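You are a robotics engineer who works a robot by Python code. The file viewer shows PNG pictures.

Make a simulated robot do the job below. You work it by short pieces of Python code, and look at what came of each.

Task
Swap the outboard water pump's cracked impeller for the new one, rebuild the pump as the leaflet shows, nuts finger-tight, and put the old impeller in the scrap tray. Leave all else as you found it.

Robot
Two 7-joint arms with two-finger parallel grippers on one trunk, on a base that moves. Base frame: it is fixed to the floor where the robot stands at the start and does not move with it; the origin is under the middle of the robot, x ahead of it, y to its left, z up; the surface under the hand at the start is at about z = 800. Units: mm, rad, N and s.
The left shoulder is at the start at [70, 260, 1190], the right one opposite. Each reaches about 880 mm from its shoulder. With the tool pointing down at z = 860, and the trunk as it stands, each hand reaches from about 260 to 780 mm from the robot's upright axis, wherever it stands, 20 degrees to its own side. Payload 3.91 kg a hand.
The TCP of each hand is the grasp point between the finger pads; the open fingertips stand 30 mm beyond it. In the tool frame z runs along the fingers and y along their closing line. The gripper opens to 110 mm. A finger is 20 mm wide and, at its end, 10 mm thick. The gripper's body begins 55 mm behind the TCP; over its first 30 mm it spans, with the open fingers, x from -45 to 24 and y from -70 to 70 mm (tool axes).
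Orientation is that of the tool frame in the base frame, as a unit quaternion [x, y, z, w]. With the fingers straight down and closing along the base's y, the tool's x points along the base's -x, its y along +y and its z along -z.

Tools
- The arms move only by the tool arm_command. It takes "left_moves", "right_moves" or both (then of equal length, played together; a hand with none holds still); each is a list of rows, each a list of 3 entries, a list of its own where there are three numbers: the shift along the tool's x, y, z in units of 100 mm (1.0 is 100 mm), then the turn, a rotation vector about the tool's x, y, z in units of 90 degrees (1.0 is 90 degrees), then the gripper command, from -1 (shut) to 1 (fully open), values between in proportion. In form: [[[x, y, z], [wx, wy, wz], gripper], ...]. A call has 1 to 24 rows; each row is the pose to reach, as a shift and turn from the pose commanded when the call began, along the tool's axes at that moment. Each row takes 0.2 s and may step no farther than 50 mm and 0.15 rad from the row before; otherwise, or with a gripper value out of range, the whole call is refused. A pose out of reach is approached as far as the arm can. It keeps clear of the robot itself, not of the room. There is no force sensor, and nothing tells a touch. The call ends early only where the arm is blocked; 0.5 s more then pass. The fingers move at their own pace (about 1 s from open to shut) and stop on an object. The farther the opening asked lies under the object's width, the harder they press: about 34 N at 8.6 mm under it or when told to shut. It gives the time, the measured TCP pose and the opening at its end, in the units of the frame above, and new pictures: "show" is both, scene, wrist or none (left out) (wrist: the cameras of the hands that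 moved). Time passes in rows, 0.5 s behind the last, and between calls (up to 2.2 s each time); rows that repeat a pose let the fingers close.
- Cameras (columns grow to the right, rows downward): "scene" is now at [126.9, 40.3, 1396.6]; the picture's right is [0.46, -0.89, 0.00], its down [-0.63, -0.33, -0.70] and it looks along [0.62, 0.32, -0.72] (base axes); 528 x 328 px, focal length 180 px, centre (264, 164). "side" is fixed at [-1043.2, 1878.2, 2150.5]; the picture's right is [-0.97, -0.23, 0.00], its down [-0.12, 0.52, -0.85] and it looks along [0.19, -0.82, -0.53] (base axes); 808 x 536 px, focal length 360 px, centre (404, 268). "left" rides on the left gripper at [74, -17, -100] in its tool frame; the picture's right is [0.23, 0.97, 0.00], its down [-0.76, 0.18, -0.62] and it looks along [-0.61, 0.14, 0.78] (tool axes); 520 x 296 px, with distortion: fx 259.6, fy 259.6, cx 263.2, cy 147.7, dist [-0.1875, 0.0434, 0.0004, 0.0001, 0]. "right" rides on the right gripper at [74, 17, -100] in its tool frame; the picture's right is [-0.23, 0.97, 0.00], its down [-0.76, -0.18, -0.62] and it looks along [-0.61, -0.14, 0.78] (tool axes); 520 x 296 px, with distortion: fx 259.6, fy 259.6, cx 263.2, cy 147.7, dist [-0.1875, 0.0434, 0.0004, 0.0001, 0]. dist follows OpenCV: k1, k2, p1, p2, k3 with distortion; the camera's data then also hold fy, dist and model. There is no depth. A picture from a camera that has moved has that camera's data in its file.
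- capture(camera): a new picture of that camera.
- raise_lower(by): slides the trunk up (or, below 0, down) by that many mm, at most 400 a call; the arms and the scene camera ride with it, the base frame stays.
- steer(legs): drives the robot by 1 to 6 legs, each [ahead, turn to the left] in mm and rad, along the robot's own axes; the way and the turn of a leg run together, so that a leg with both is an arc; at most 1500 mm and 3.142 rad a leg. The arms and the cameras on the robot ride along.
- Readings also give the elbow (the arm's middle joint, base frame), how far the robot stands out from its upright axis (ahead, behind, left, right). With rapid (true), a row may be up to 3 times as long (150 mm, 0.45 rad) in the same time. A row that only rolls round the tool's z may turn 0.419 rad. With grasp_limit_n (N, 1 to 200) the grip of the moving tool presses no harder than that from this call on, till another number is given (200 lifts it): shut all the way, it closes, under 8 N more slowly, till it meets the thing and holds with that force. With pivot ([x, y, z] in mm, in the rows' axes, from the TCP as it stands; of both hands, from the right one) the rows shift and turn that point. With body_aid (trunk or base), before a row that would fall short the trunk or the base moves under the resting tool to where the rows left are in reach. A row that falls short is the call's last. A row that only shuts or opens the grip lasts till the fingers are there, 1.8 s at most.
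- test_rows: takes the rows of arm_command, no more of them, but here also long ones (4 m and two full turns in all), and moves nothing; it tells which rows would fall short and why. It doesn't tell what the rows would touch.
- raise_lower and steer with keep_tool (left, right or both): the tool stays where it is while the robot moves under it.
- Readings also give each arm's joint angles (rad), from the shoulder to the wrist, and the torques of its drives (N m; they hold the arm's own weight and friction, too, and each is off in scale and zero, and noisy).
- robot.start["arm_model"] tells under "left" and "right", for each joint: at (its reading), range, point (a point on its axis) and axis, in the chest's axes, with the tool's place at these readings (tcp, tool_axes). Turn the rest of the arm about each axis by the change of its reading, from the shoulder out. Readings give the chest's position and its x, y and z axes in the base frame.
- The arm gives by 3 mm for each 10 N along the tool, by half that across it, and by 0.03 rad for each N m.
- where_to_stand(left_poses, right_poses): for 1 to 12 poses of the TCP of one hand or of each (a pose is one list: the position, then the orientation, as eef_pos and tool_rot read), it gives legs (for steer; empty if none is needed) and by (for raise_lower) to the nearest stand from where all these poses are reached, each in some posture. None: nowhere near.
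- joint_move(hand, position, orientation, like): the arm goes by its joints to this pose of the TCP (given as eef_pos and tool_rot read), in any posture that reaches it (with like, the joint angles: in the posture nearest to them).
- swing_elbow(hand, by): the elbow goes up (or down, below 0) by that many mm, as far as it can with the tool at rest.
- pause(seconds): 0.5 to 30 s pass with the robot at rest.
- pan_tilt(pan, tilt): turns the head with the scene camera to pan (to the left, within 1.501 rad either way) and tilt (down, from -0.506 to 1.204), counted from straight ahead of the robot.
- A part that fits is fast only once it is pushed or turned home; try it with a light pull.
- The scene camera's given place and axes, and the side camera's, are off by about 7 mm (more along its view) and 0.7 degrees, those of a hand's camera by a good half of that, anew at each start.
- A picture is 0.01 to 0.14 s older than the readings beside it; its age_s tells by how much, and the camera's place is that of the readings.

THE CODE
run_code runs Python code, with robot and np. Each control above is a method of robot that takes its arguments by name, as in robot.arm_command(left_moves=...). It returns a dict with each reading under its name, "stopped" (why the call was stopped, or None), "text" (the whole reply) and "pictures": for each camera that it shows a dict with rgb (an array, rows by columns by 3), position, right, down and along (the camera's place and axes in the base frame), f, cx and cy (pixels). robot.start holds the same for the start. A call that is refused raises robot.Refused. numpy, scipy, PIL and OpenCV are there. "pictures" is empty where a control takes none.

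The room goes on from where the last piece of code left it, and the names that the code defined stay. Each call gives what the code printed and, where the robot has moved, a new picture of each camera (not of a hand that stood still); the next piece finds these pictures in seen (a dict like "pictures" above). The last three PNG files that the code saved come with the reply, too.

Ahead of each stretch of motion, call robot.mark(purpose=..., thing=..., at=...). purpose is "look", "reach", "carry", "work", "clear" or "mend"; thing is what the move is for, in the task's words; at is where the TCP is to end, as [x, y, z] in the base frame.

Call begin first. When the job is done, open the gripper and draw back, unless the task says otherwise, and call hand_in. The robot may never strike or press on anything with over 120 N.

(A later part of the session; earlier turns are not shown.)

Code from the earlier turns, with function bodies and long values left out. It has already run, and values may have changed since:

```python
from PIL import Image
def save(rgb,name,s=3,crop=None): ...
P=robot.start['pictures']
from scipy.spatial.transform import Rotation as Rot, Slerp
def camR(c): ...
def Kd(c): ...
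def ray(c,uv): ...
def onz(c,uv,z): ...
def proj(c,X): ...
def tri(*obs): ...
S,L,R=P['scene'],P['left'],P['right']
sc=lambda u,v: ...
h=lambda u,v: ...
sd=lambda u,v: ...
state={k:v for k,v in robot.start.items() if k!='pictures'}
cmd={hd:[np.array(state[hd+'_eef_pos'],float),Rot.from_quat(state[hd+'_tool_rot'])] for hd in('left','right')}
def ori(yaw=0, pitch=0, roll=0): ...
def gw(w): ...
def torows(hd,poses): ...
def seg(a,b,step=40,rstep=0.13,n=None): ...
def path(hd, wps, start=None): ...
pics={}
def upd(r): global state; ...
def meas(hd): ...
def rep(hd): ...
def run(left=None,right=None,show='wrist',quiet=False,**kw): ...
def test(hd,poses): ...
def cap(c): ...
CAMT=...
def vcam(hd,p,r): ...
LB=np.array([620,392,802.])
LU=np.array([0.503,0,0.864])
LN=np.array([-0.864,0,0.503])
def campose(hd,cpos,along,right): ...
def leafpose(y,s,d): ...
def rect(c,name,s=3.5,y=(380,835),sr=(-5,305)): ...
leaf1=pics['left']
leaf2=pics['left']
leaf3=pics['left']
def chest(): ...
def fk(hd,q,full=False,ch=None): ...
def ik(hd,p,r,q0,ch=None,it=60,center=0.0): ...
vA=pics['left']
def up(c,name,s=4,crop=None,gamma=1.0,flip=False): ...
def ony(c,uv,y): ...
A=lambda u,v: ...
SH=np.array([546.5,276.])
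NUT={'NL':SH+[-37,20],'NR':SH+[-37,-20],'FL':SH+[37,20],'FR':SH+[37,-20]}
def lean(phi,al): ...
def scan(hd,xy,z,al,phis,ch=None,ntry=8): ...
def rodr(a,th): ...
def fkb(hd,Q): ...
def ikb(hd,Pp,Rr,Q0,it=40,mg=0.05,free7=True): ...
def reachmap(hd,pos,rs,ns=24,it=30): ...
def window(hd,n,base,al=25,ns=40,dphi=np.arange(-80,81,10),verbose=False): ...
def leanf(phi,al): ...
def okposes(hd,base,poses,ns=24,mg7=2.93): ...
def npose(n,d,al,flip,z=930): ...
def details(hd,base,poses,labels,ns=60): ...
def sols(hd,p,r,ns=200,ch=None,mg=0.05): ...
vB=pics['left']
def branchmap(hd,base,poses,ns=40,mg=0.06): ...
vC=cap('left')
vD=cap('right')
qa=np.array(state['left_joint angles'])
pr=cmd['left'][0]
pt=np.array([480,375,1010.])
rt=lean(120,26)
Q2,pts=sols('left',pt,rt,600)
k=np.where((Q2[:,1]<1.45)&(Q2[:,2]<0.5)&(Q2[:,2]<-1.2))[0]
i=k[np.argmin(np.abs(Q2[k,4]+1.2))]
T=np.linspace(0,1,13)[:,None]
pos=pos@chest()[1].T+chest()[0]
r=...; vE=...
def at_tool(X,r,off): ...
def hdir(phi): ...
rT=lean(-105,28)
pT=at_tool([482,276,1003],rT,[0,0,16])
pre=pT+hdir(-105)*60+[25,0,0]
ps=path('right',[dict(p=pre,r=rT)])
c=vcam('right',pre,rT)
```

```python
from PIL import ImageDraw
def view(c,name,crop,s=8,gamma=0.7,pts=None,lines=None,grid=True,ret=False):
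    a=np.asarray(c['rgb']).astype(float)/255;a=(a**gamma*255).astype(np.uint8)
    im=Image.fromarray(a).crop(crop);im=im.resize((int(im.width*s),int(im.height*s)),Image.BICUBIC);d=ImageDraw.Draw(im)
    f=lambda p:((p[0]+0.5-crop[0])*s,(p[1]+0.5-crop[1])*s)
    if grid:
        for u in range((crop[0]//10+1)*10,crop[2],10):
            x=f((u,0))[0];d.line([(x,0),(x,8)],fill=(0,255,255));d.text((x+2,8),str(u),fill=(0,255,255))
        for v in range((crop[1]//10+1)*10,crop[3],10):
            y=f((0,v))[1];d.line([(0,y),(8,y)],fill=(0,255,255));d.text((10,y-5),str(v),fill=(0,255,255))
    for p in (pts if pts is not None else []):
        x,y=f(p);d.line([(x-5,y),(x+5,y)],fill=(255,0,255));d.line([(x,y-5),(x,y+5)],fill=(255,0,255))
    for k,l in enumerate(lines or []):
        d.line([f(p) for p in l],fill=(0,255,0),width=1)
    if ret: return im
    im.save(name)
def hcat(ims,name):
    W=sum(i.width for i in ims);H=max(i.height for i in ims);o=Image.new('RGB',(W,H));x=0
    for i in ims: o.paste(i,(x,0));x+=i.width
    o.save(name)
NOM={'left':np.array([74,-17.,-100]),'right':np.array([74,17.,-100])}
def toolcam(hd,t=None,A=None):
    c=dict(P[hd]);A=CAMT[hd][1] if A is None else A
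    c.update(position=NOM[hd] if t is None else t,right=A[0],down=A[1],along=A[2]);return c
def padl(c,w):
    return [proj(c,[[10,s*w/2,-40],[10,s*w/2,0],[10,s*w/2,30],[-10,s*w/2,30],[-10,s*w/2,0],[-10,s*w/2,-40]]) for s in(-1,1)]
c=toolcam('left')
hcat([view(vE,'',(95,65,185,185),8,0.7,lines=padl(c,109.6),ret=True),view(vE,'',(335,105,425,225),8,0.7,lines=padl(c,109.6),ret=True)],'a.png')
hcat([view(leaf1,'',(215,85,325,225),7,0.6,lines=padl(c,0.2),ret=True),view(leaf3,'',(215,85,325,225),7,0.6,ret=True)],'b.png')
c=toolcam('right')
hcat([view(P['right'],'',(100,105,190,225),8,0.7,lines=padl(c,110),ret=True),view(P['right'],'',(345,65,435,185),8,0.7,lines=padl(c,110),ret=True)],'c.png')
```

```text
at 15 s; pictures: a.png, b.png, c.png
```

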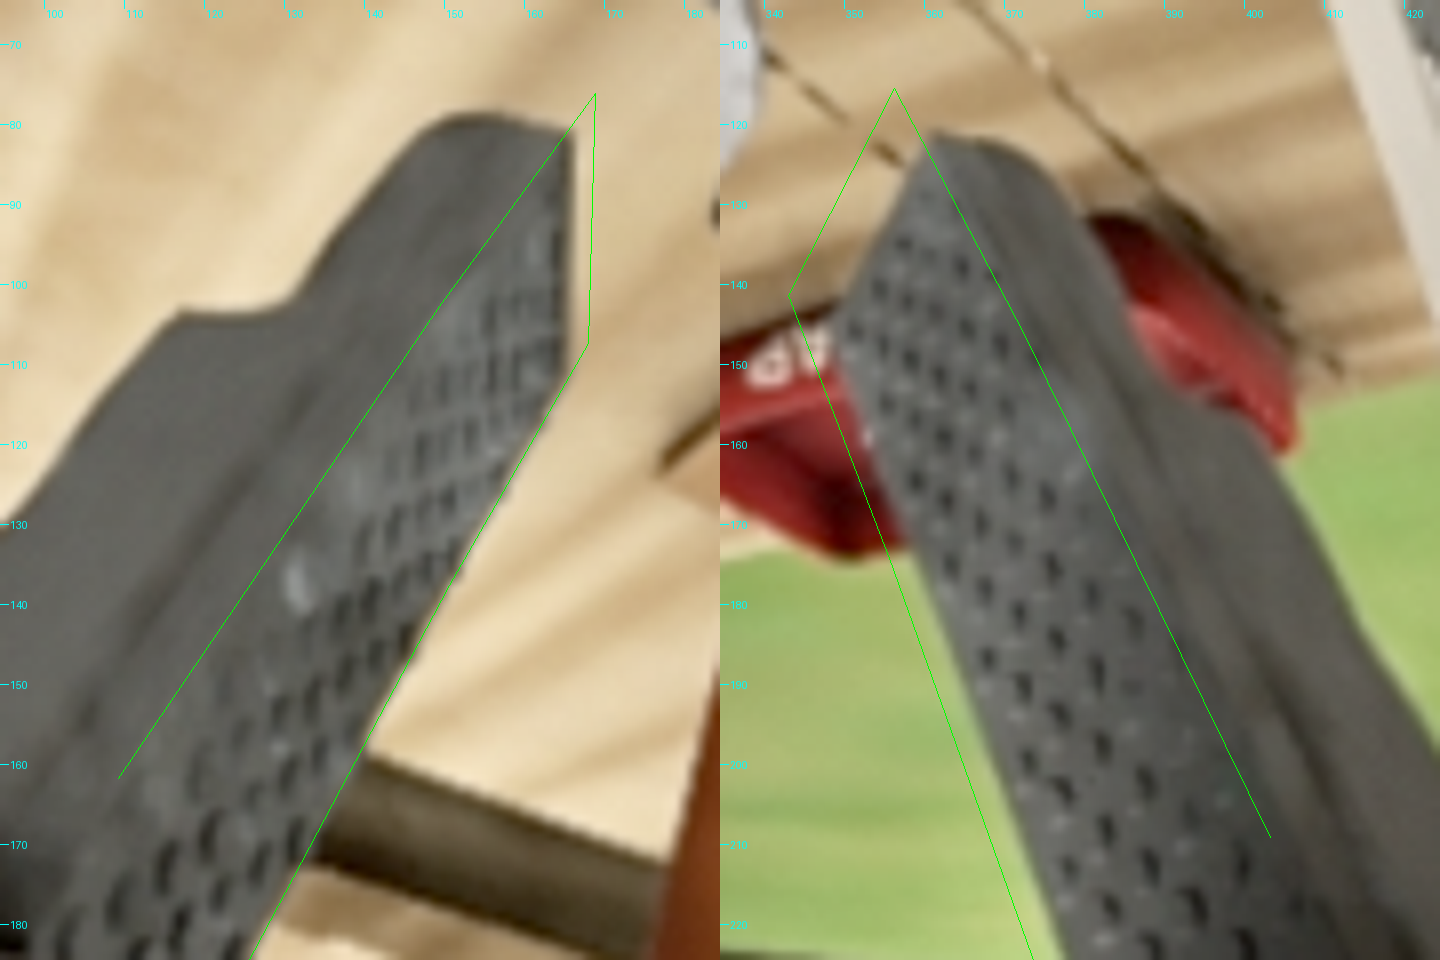

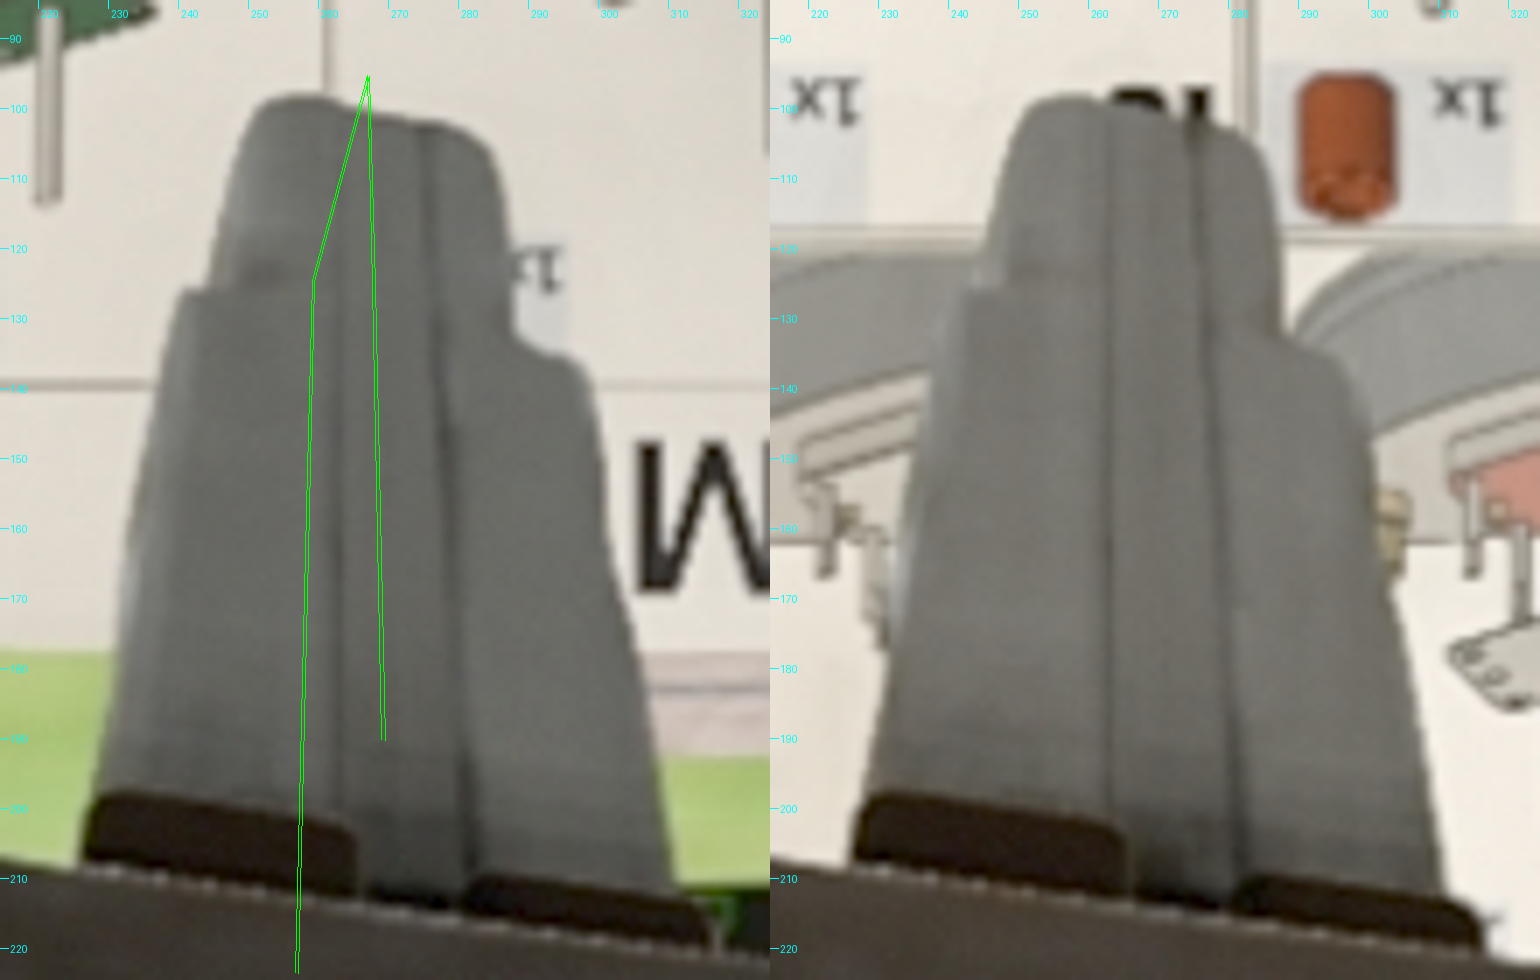

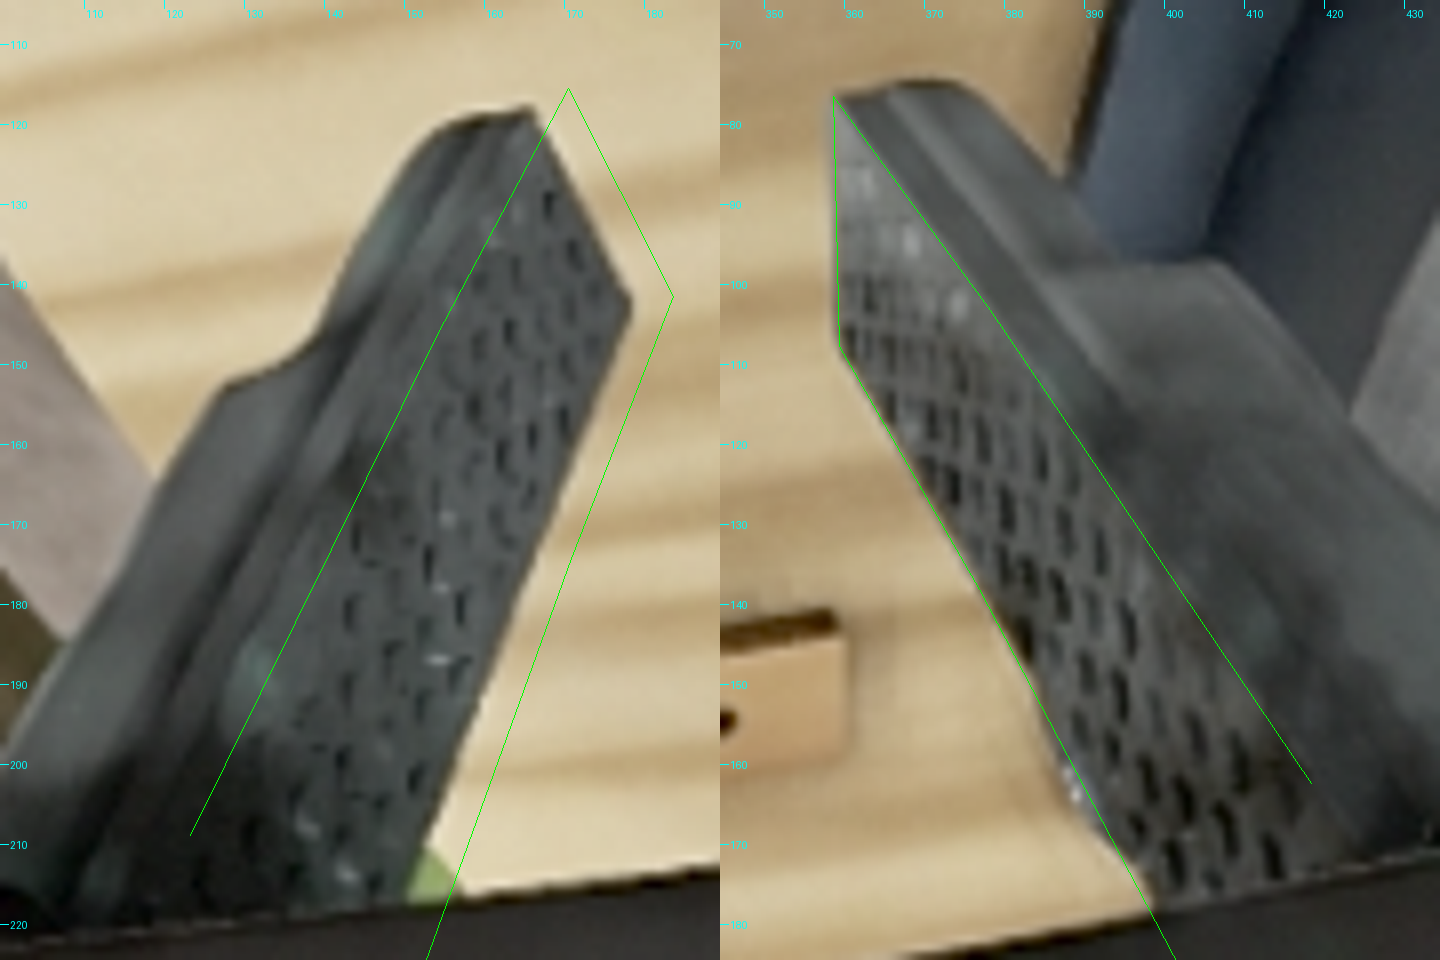

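```python
def boxpts(x,y,z,d=4):
    g=[np.linspace(a,b,max(2,int(np.ceil((b-a)/d))+1)) for a,b in(x,y,z)]
    G=np.stack(np.meshgrid(*g,indexing='ij'),-1);m=np.zeros(G.shape[:3],bool)
    m[[0,-1]]=1;m[:,[0,-1]]=1;m[:,:,[0,-1]]=1;return G[m]
def handpts(hd,w):
    o={};f=[]
    for s in(-1,1):
        for (z0,z1,t) in((8,30,10),(-20,8,15.5),(-55,-20,17)):
            b=boxpts((-10,10),(w/2,w/2+t),(z0,z1),2.0);b[:,1]*=s;f.append(b)
    o['fing']=np.vstack(f)
    o['body']=np.vstack([boxpts((-45,24),(-72,72),(-85,-55),3),boxpts((-48,36),(-72,72),(-112,-85),4)])
    cy=-19 if hd=='left' else 19
    o['cam']=np.vstack([boxpts((62,108),(cy-24,cy+24),(-138,-88),4),boxpts((30,80),(cy*0.5-14,cy*0.5+14),(-150,-112),5)])
    a=np.linspace(0,2*np.pi,40);o['wrist']=np.array([[50*np.cos(t),50*np.sin(t),z] for t in a for z in np.arange(-240,-111,8)])
    return o
def dcyl(X,c,rad,z0,z1):
    dr=np.linalg.norm(X[:,:2]-np.array(c)[:2],axis=1)-rad;dz=np.maximum(z0-X[:,2],X[:,2]-z1)
    return np.where((dr<0)&(dz<0),np.maximum(dr,dz),np.hypot(np.maximum(dr,0),np.maximum(dz,0)))
def dbox(X,lo,hi):
    d=np.maximum(np.array(lo)-X,X-np.array(hi));return np.where(d.max(1)<0,d.max(1),np.linalg.norm(np.maximum(d,0),axis=1))
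def dleaf(X):
    Y=X-LB;return dbox(np.c_[Y@LU,Y[:,1],Y@LN],[0,-5,-150],[302,440,0])
OB={'shaft':lambda X:dcyl(X,SH,6,880,1068),'tube':lambda X:dcyl(X,[482,276],5,900,1025),'leaf':dleaf,'table':lambda X:X[:,2]-800,
    'hous':lambda X:dbox(X,[470,245,880],[595,307,927]),'shift':lambda X:dcyl(X,[640,276],9,870,935),'unit':lambda X:dbox(X,[380,215,800],[660,337,878])}
def clear(hd,poses,skip=(),thr=25):
    res={}
    for i,(p,r,g) in enumerate(poses):
        for k,pt in handpts(hd,round((g+1)*55)).items():
            X=r.apply(pt)+p
            for n,f in OB.items():
                if n in skip: continue
                d=f(X).min()
                if d<res.get((k,n),(thr,))[0]: res[(k,n)]=(round(float(d),1),i)
    return res
import functools
handpts=functools.lru_cache(None)(handpts)
qa=np.array(state['right_joint angles'])
pt=np.array([500,185,1020.]);rt=lean(-103,26)
Q2,pts=sols('right',pt,rt,600);k=np.where((Q2[:,1]<1.45)&(Q2[:,2]<0))[0];i=k[np.argmin(np.abs(Q2[k,4]+1.05)+np.abs(Q2[k,:4]-qa[:4]).sum(1)*0.1)]
T=np.linspace(0,1,25)[:,None];pos,Rt,pp,_=fkb('right',qa*(1-T)+Q2[i]*T);pos=pos@chest()[1].T+chest()[0]
print(Q2[i],pts[i,3]);print(pos[::2].round().T)
print(clear('right',[(p,Rot.from_matrix(chest()[1]@m),1) for p,m in zip(pos,Rt)],thr=80))
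qR=Q2[i]
```

```text
[ 1.86  0.02 -1.67  1.87 -1.05 -0.05  2.3 ] [ 544.03 -149.69 1293.12]
[[ 380.  387.  394.  401.  410.  419.  428.  439.  450.  461.  474.  487.  500.]
 [  94.  103.  113.  122.  131.  140.  148.  155.  163.  169.  175.  181.  185.]
 [1078. 1073. 1068. 1063. 1058. 1053. 1048. 1043. 1039. 1034. 1029. 1025. 1020.]]
{('fing', 'tube'): (33.7, 18), ('fing', 'shaft'): (47.2, 20), ('body', 'shaft'): (66.8, 21), ('fing', 'hous'): (77.2, 24)}
at 15 s; pictures: none, as the robot has not moved
```

```python
robot.mark(purpose='reach',thing='water tube',at=list(map(float,pt)))
r=upd(robot.joint_move(hand='right',position=list(map(float,pt)),orientation=list(map(float,rt.as_quat())),like=list(map(float,qR))))
cmd['right']=[pt,rt];rep('right')
vF=cap('right');vE2=cap('left');S3=cap('scene')
view(vF,'a.png',(150,30,350,190),8)
view(vE2,'b.png',(170,40,350,190),8)
view(vA,'c.png',(150,40,380,180),7)
```

```text
right t 20.7 pos [ 501.   185.6 1019.7] err [ 1.   0.6 -0.3] rerr(deg) [0.17 0.12 0.12] w 110.1 q [ 1.82  0.02 -1.62  1.86 -1.1  -0.07  2.28] tau [20.78  1.02  8.58 -2.08  0.87 -0.53  0.21] stopped None
at 21 s; pictures: scene, right, side, a.png, b.png, c.png
```

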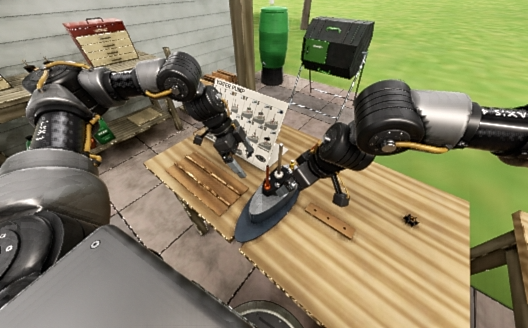

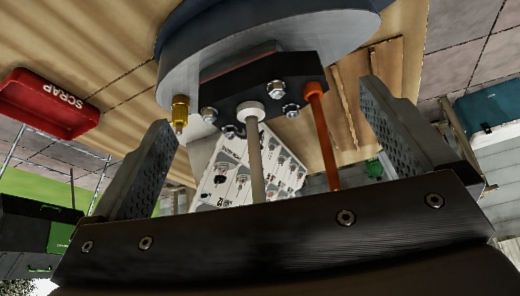

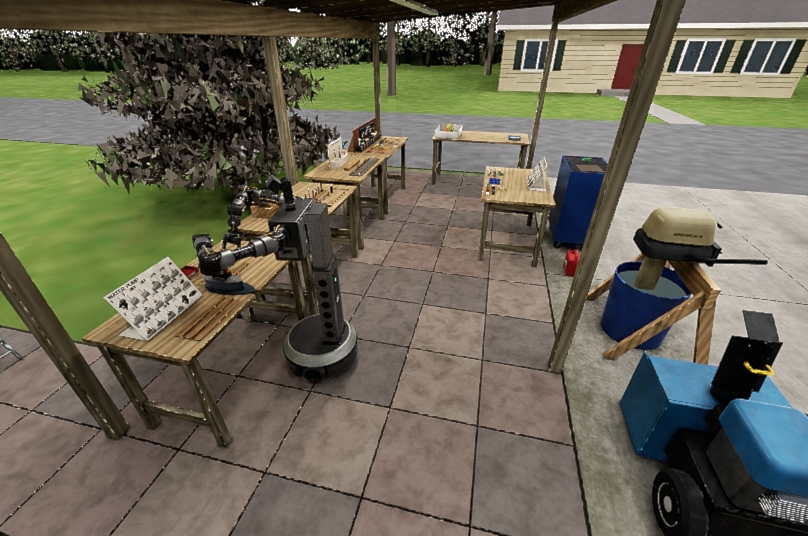

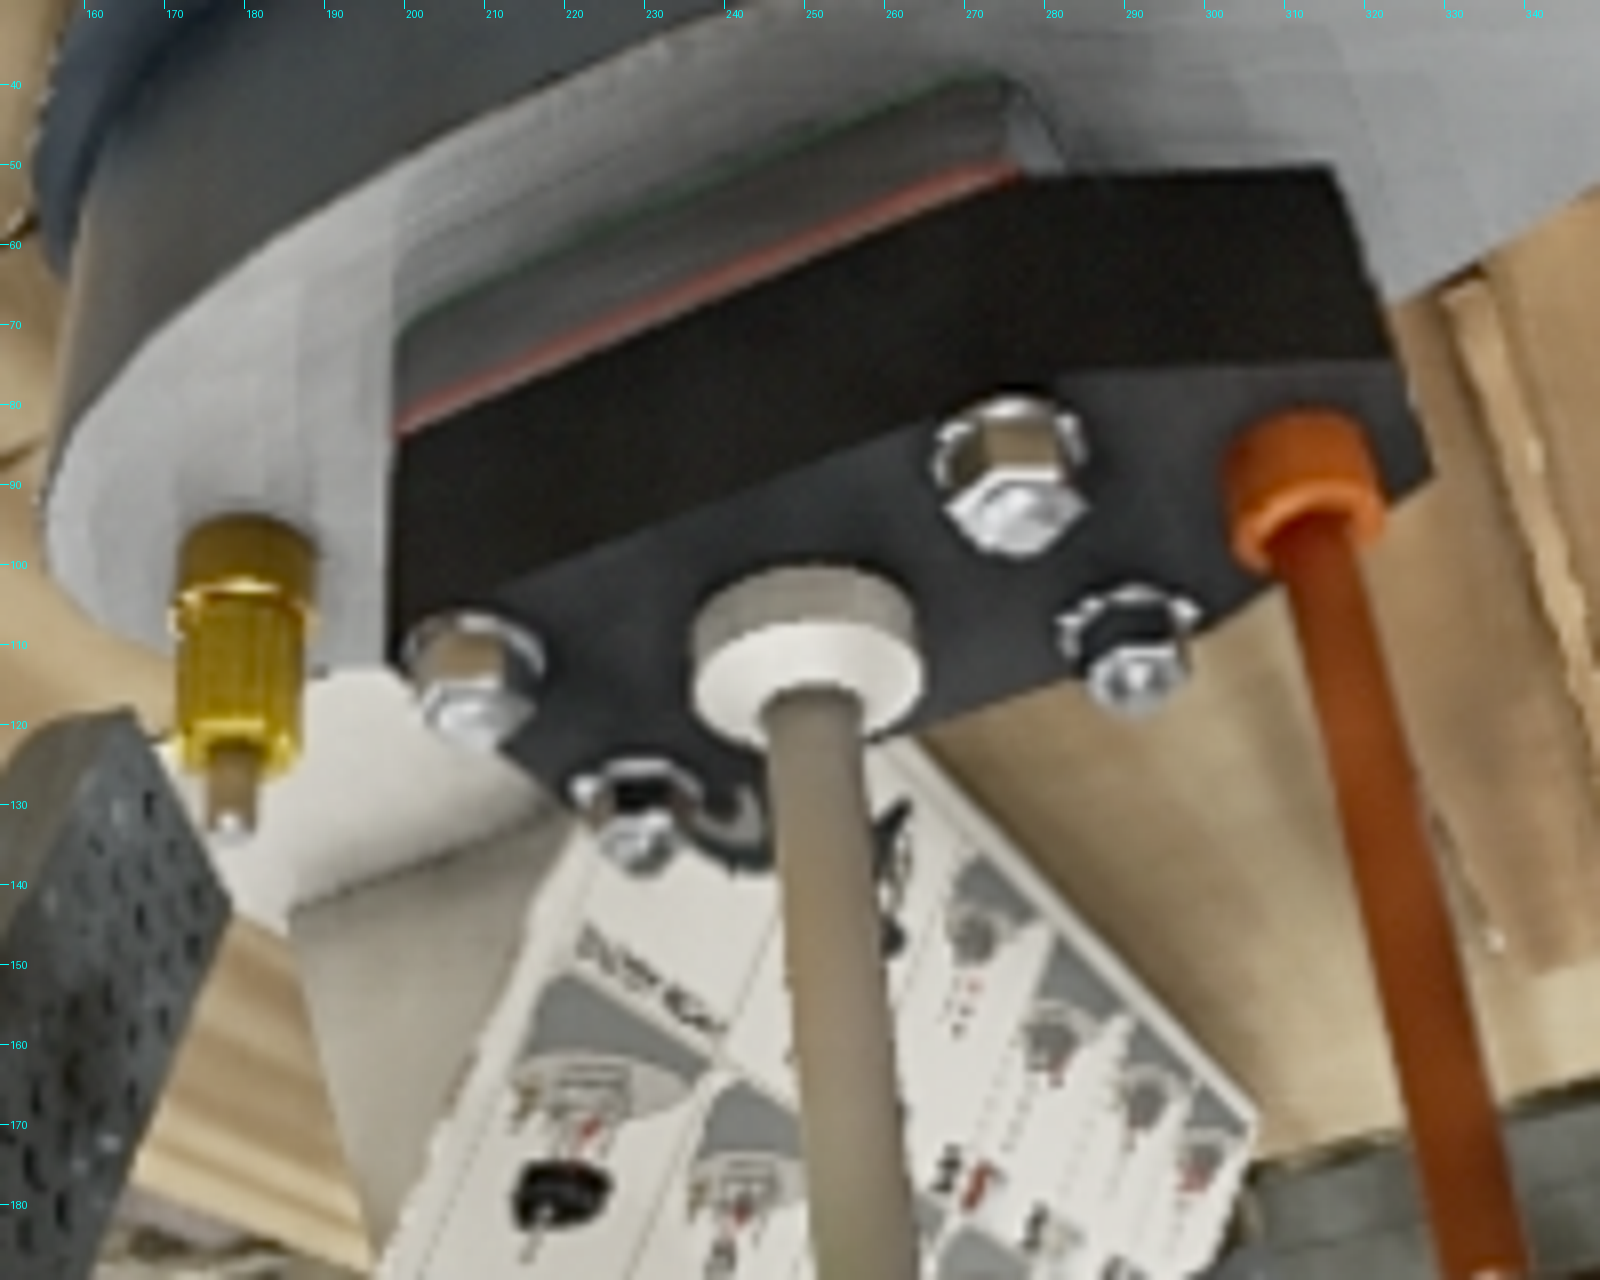

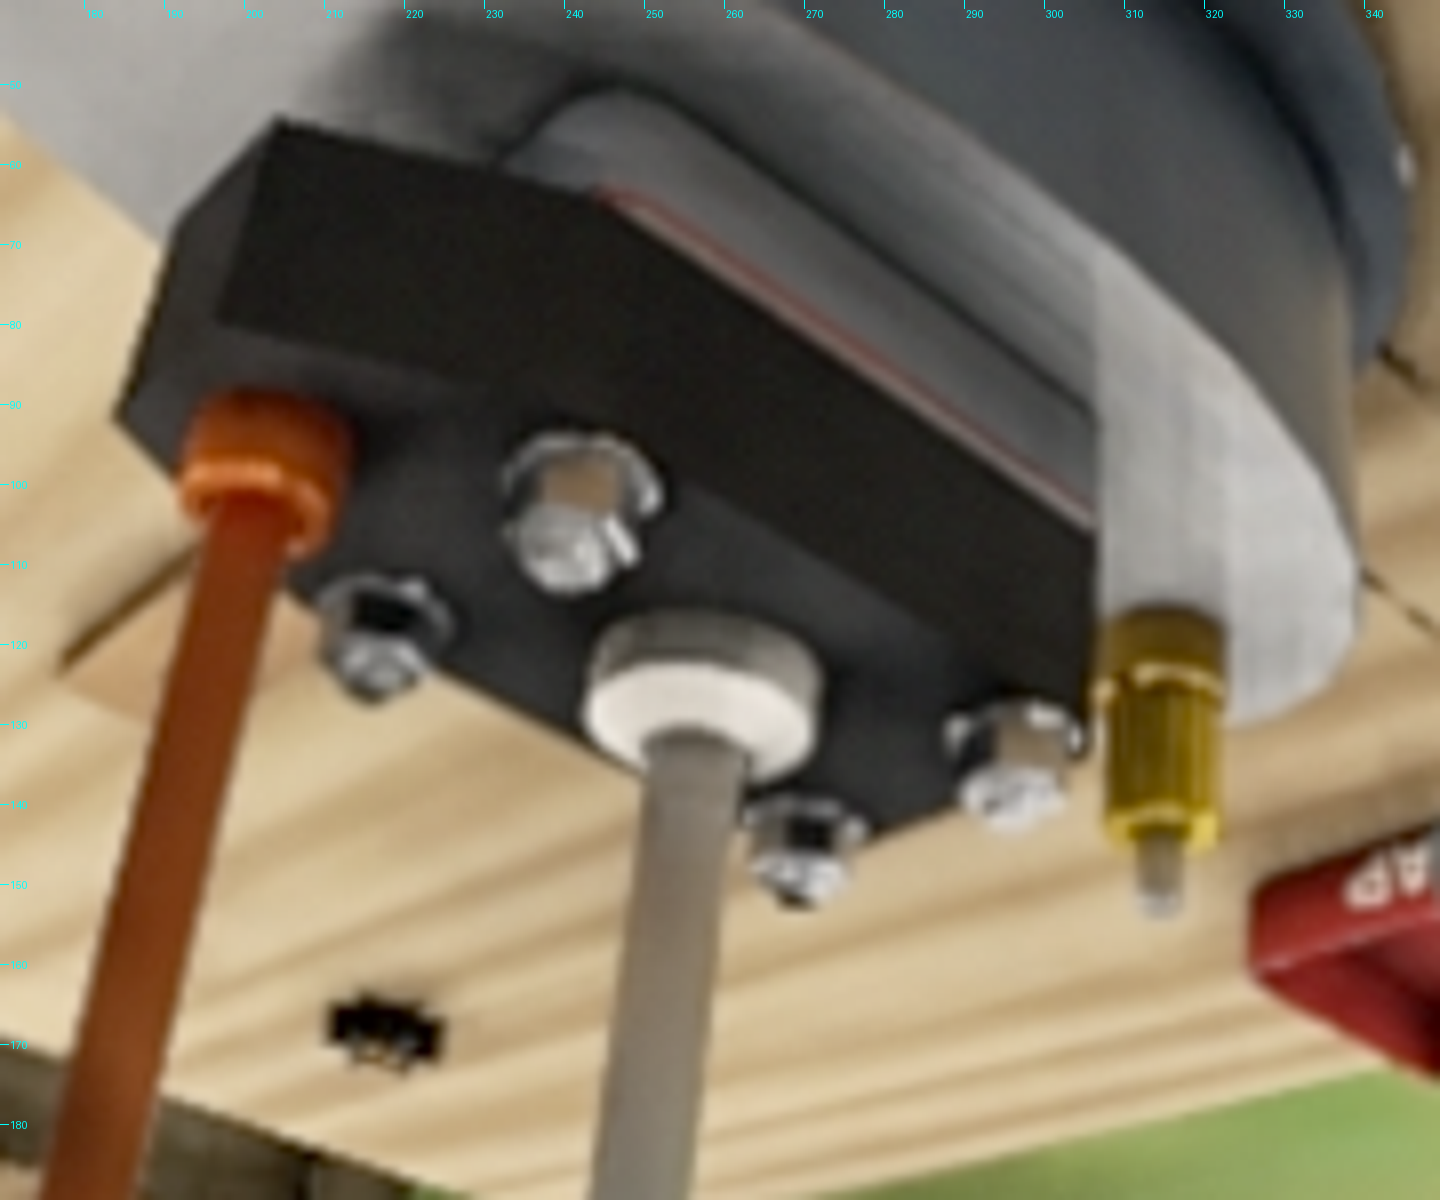

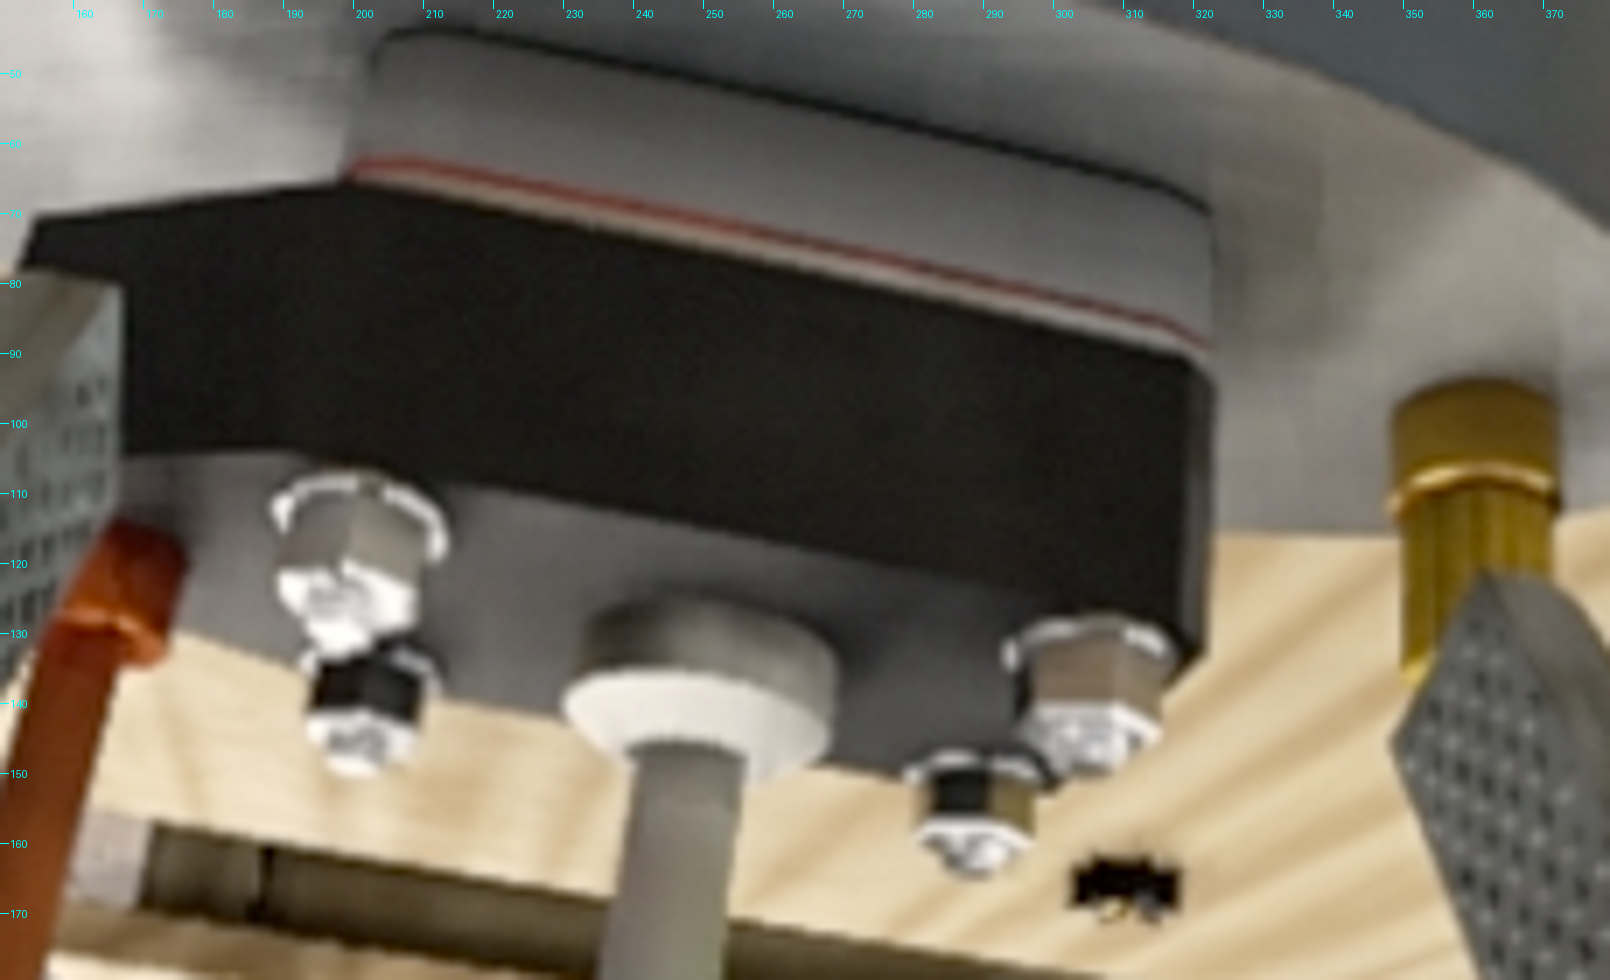

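```python
from scipy.optimize import least_squares
def px(crop,s,d): return {k:(crop[0]+v[0]/s-0.5,crop[1]+v[1]/s-0.5) for k,v in d.items()}
for hd in('left','right'):
    P[hd]['tp']=np.array(robot.start[hd+'_eef_pos'],float);P[hd]['tr']=Rot.from_quat(robot.start[hd+'_tool_rot'])
A0={}
_l=[c['tr'].inv()*Rot.from_matrix(camR(c)) for c in(leaf1,leaf2,leaf3,vA,vB,vC,vE,P['left'])]
A0['left']=Rot.concatenate(_l).mean()
m=np.diag([1,-1,1.]);A0['right']=Rot.from_matrix(m@A0['left'].as_matrix()@np.diag([-1,1,1.]))
print(np.degrees((A0['right'].inv()*vF['tr'].inv()*Rot.from_matrix(camR(vF))).as_rotvec()))
def toolpose(hd,c):
    r=Rot.from_matrix(camR(c))*A0[hd].inv()
    p1=np.array(c['position'])-r.apply(NOM[hd])
    return (p1+c['tp'])/2,r
VIEWS=[
('right',vF,px((150,30),8,dict(NR=(1016,508),FR=(477,708),NL=(1138,678),FL=(640,842),ring=(808,684),grom=(1308,528),rod=(231,826),nbr=(1333,168),ntr=(1392,358),ntl=(1434,476),_ring=(862,1270),_grom=(1483,1270)))),
('left',vE2,px((170,40),8,dict(NL=(572,540),NR=(380,662),FL=(1012,797),FR=(801,874),ring=(698,722),grom=(257,508),rod=(1159,902),nbl=(279,119),ntl=(217,320),ntr=(113,415),nbr=(178,218),_ring=(641,1190),_grom=(89,1190),imp=(386,1030)))),
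('left',vA,px((150,40),7,dict(NL=(347,600),NR=(362,735),FL=(1092,736),FR=(974,843),ring=(697,724),nbl=(35,217),_ring=(661,975),imp=(1126,888)))),
('left',vB,px((170,0),6,dict(NL=(392,878),NR=(335,968),FL=(692,962),FR=(615,1047),ring=(512,968),grom=(243,895),rod=(853,1023),nbl=(224,714),ntr=(177,868),h3=(374,1043),lbr=(997,368),_ring=(497,1130),_grom=(197,1130)))),
('left',P['left'],px((0,0),3,dict(h1=(232,268),h2=(156,255),h3=(67,240),tubetop=(232,407),rod=(415,540),lbr=(680,404),grom=(373,258)))),
('right',P['right'],px((0,0),3,dict(h1=(1033,466),h2=(955,480),h3=(861,496),grom=(1413,426)))),
]
FING={'left':[((1,-54.8),(166.1,81.0)),((-1,-54.8),(165.3,111.5)),((1,54.8),(361.2,120.7)),((-1,54.8),(348.8,146.5)),((1,0),(269.3,101))],
      'right':[((1,-55),(165.8,117.5)),((-1,-55),(178.7,142.8)),((1,55),(358.2,76.4)),((-1,55),(359.0,107.7))]}
def fproj(c,pos,Rm,X):
    Y=(np.atleast_2d(X)-pos)@Rm;x=Y[:,0]/Y[:,2];y=Y[:,1]/Y[:,2];r2=x*x+y*y;d=c['dist']
    k=1+d[0]*r2+d[1]*r2*r2
    return np.c_[c['f']*(x*k+2*d[2]*x*y+d[3]*(r2+2*x*x))+c['cx'],c['fy']*(y*k+d[2]*(r2+2*y*y)+2*d[3]*x*y)+c['cy']]
CAL={};PT={}
def BA(verbose=True,sp=0.6,sr=0.06):
    names=sorted({k for _,_,d in VIEWS for k in d if k[0]!='_'})
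    X0=[]
    for n in names:
        ob=[(c,d[n]) for _,c,d in VIEWS if n in d]
        X0.append(PT[n] if n in PT else tri(*ob)[0] if len(ob)>1 else tri(ob[0],(S,sc(717,545)))[0])
    tp=[toolpose(hd,c) for hd,c,_ in VIEWS];nv=len(VIEWS)
    x0=np.r_[np.zeros(15+6*nv),np.ravel(X0)]
    def f(x,show=False):
        cal={'left':x[:6],'right':x[6:12]};fz,fx,fy=x[12:15];V=x[15:15+6*nv].reshape(nv,6);X=dict(zip(names,x[15+6*nv:].reshape(-1,3)));res=[]
        ex={hd:(NOM[hd]+cal[hd][:3],A0[hd]*Rot.from_rotvec(np.radians(cal[hd][3:]))) for hd in cal}
        for hd in cal:
            res+=[cal[hd][:3]/4,cal[hd][3:]/0.4]
            Xf=[[a*(10+fx),b+np.sign(b)*fy,30+fz] for (a,b),_ in FING[hd]]
            e=fproj(P[hd],ex[hd][0],ex[hd][1].as_matrix(),Xf)-[u for _,u in FING[hd]];res.append(e.ravel()/0.4)
            if show: print('fing',hd,e.ravel())
        res.append([fz/0.7,fx/0.7,fy/0.3])
        for i,(hd,c,d) in enumerate(VIEWS):
            p=tp[i][0]+V[i,:3];r=Rot.from_rotvec(np.radians(V[i,3:]))*tp[i][1]
            pos=p+r.apply(ex[hd][0]);Rm=(r*ex[hd][1]).as_matrix();res+=[V[i,:3]/sp,V[i,3:]/sr];es={}
            for n,uv in d.items():
                if n[0]=='_':
                    Zs=fproj(c,pos,Rm,X[n[1:]]+np.outer(np.linspace(-40,130,18),[0,0,1]));j=np.argsort(np.linalg.norm(Zs-uv,axis=1))[:2];j.sort()
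                    t=Zs[j[1]]-Zs[j[0]];t/=np.linalg.norm(t);q=np.array(uv)-Zs[j[0]];e=np.array([t[0]*q[1]-t[1]*q[0]])
                else: e=fproj(c,pos,Rm,X[n])[0]-uv
                res.append(e/0.45);es[n]=np.round(e,1).tolist()
            if show: print(i,hd,V[i],{k:v for k,v in es.items() if np.abs(v).max()>0.55})
        for n in names: res.append((X[n]-X0[names.index(n)])/50)
        if show: return ex,X,(fz,fx,fy),cal
        return np.concatenate(res)
    s=least_squares(f,x0,loss='soft_l1',f_scale=2)
    ex,X,ff,cal=f(s.x,True);CAL.update(ex);PT.update(X)
    sd_=np.sqrt(np.diag(np.linalg.inv(s.jac.T@s.jac)))
    print('cal',cal,'fing',np.array(ff),'sd',sd_[:15])
    for i,n in enumerate(names): print(n,X[n],sd_[15+6*nv+3*i:15+6*nv+3*i+3])
BA()
def cc(hd,c,p=None,r=None):
    if p is None: p,r=toolpose(hd,c)
    M=(r*CAL[hd][1]).as_matrix();o=dict(c);o.update(position=p+r.apply(CAL[hd][0]),right=M[:,0],down=M[:,1],along=M[:,2],tp=p,tr=r,hd=hd,raw=c);return o
```

```text
[ 0.09 -0.03 -0.2 ]
fing left [ 0.02 -0.06  0.37  0.26  0.49  0.27 -0.53 -0.13 -0.37 -0.4 ]
fing right [-0.16  0.06  0.08  0.1  -0.03  0.31 -0.04 -0.42]
0 right [-0.51 -0.06 -0.86 -0.02 -0.    0.  ] {'_ring': [0.6]}
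1 left [ 0.13  0.3   0.03  0.   -0.01 -0.  ] {}
2 left [ 0.38 -0.16 -0.17 -0.   -0.    0.01] {}
3 left [-0.36 -0.    0.51 -0.   -0.   -0.  ] {'NR': [0.9, 0.2], 'FL': [0.0, 0.9], 'nbl': [0.0, -0.7], '_grom': [-0.8]}
4 left [ 0.01 -0.22 -0.01 -0.02  0.   -0.  ] {}
5 right [ 0.33  0.15  0.4   0.03 -0.01 -0.01] {'grom': [0.1, 0.6]}
cal {'left': array([-0.32, -0.5 ,  6.28, -0.14, -0.24,  0.09]), 'right': array([-1.57, -0.25,  2.19,  0.27,  0.44,  0.22])} fing [-0.47 -0.41  0.34] sd [0.55 0.43 0.94 0.15 0.15 0.09 0.57 0.59 0.97 0.18 0.19 0.1  0.71 0.11 0.3 ]
FL [581.39 299.35 935.33] [0.57 0.67 0.76]
FR [580.86 259.9  935.25] [0.58 0.67 0.77]
NL [509.93 299.84 935.29] [0.44 0.64 0.75]
NR [510.02 260.24 934.93] [0.47 0.67 0.75]
grom [482.25 279.61 935.87] [0.42 0.56 0.77]
h1 [574.51 130.03 811.78] [1.43 1.1  1.85]
h2 [574.04  80.68 812.  ] [1.5  1.2  1.89]
h3 [573.91  21.12 811.79] [1.33 1.35 1.76]
imp [ 746.85 -148.8   808.58] [4.66 9.89 4.05]
lbr [617.04 393.03 805.62] [1.45 1.07 2.44]
nbl [467.87 291.06 895.95] [0.51 0.88 0.97]
nbr [467.33 268.11 896.02] [0.53 0.66 0.83]
ntl [467.58 291.78 926.06] [0.51 0.69 0.79]
ntr [467.32 268.38 925.91] [0.49 0.67 0.76]
ring [545.54 279.16 934.04] [0.45 0.6  0.75]
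rod [636.55 279.22 923.73] [0.84 0.69 0.89]
tubetop [ 483.74  277.22 1022.51] [29.13 25.42 31.72]
at 21 s; pictures: none, as the robot has not moved
```

```python
SH=np.array([545.55,279.6]);NUT={k:PT[k][:2].copy() for k in NUT};GR=PT['grom'][:2].copy()
def onaxis(c,uv,xy):
    o,v=ray(c,uv);t=((np.array(xy)-o[:2])@v[:2])/(v[:2]@v[:2]);X=o+v*t;return X,np.linalg.norm(X[:2]-xy)
cR0=cc('right',P['right']);cL0=cc('left',P['left']);cF=cc('right',vF);cE=cc('left',vE2);cA=cc('left',vA);cD=cc('right',vD)
print('shaft top',onaxis(cR0,(1553/3-.5,757/3-.5),SH),onaxis(S,sc(777,420),SH))
print('tube top',onaxis(cL0,(232/3-.5,407/3-.5),GR),onaxis(cR0,(1555/3-.5,575/3-.5),GR),onaxis(S,sc(717,545),GR))
def circ(xy,z,rad,n=48,a0=0): 
    a=np.radians(a0)+np.linspace(0,2*np.pi,n+1);return np.c_[xy[0]+rad*np.cos(a),xy[1]+rad*np.sin(a),np.full(n+1,z)]
def model(c):
    l=[circ(SH,934,13),circ(SH,926,13),circ(SH,938,6),circ(GR,935.9,8.5),circ(GR,926,8.5),circ(GR,1000,4.5),circ(GR,970,4.5),circ(SH,985,6)]
    for k in NUT: l+=[circ(NUT[k],935.2,7.5),circ(NUT[k],927.5,8.6)]
    return [proj(c,x) for x in l]
view(cF,'a.png',(190,65,350,190),10,lines=model(cF))
view(cA,'b.png',(150,90,330,180),9,lines=model(cA))
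hcat([view(cD,'',(200,115,315,160),10,1,lines=[proj(cD,circ(PT[k],812,5)) for k in('h1','h2','h3')],ret=True),view(cD,'',(145,190,185,225),10,1,ret=True)],'c.png')
```

```text
shaft top (array([ 545.32,  279.9 , 1062.28]), np.float64(0.3754863113008599)) (array([ 547.8 ,  275.57, 1059.63]), np.float64(4.61791499866622))
tube top (array([ 481.82,  279.13, 1024.57]), np.float64(0.6405448431374222)) (array([ 481.49,  280.39, 1024.56]), np.float64(1.081468210065294)) (array([ 483.68,  277.46, 1019.97]), np.float64(2.5816240537469204))
at 21 s; pictures: a.png, b.png, c.png
```

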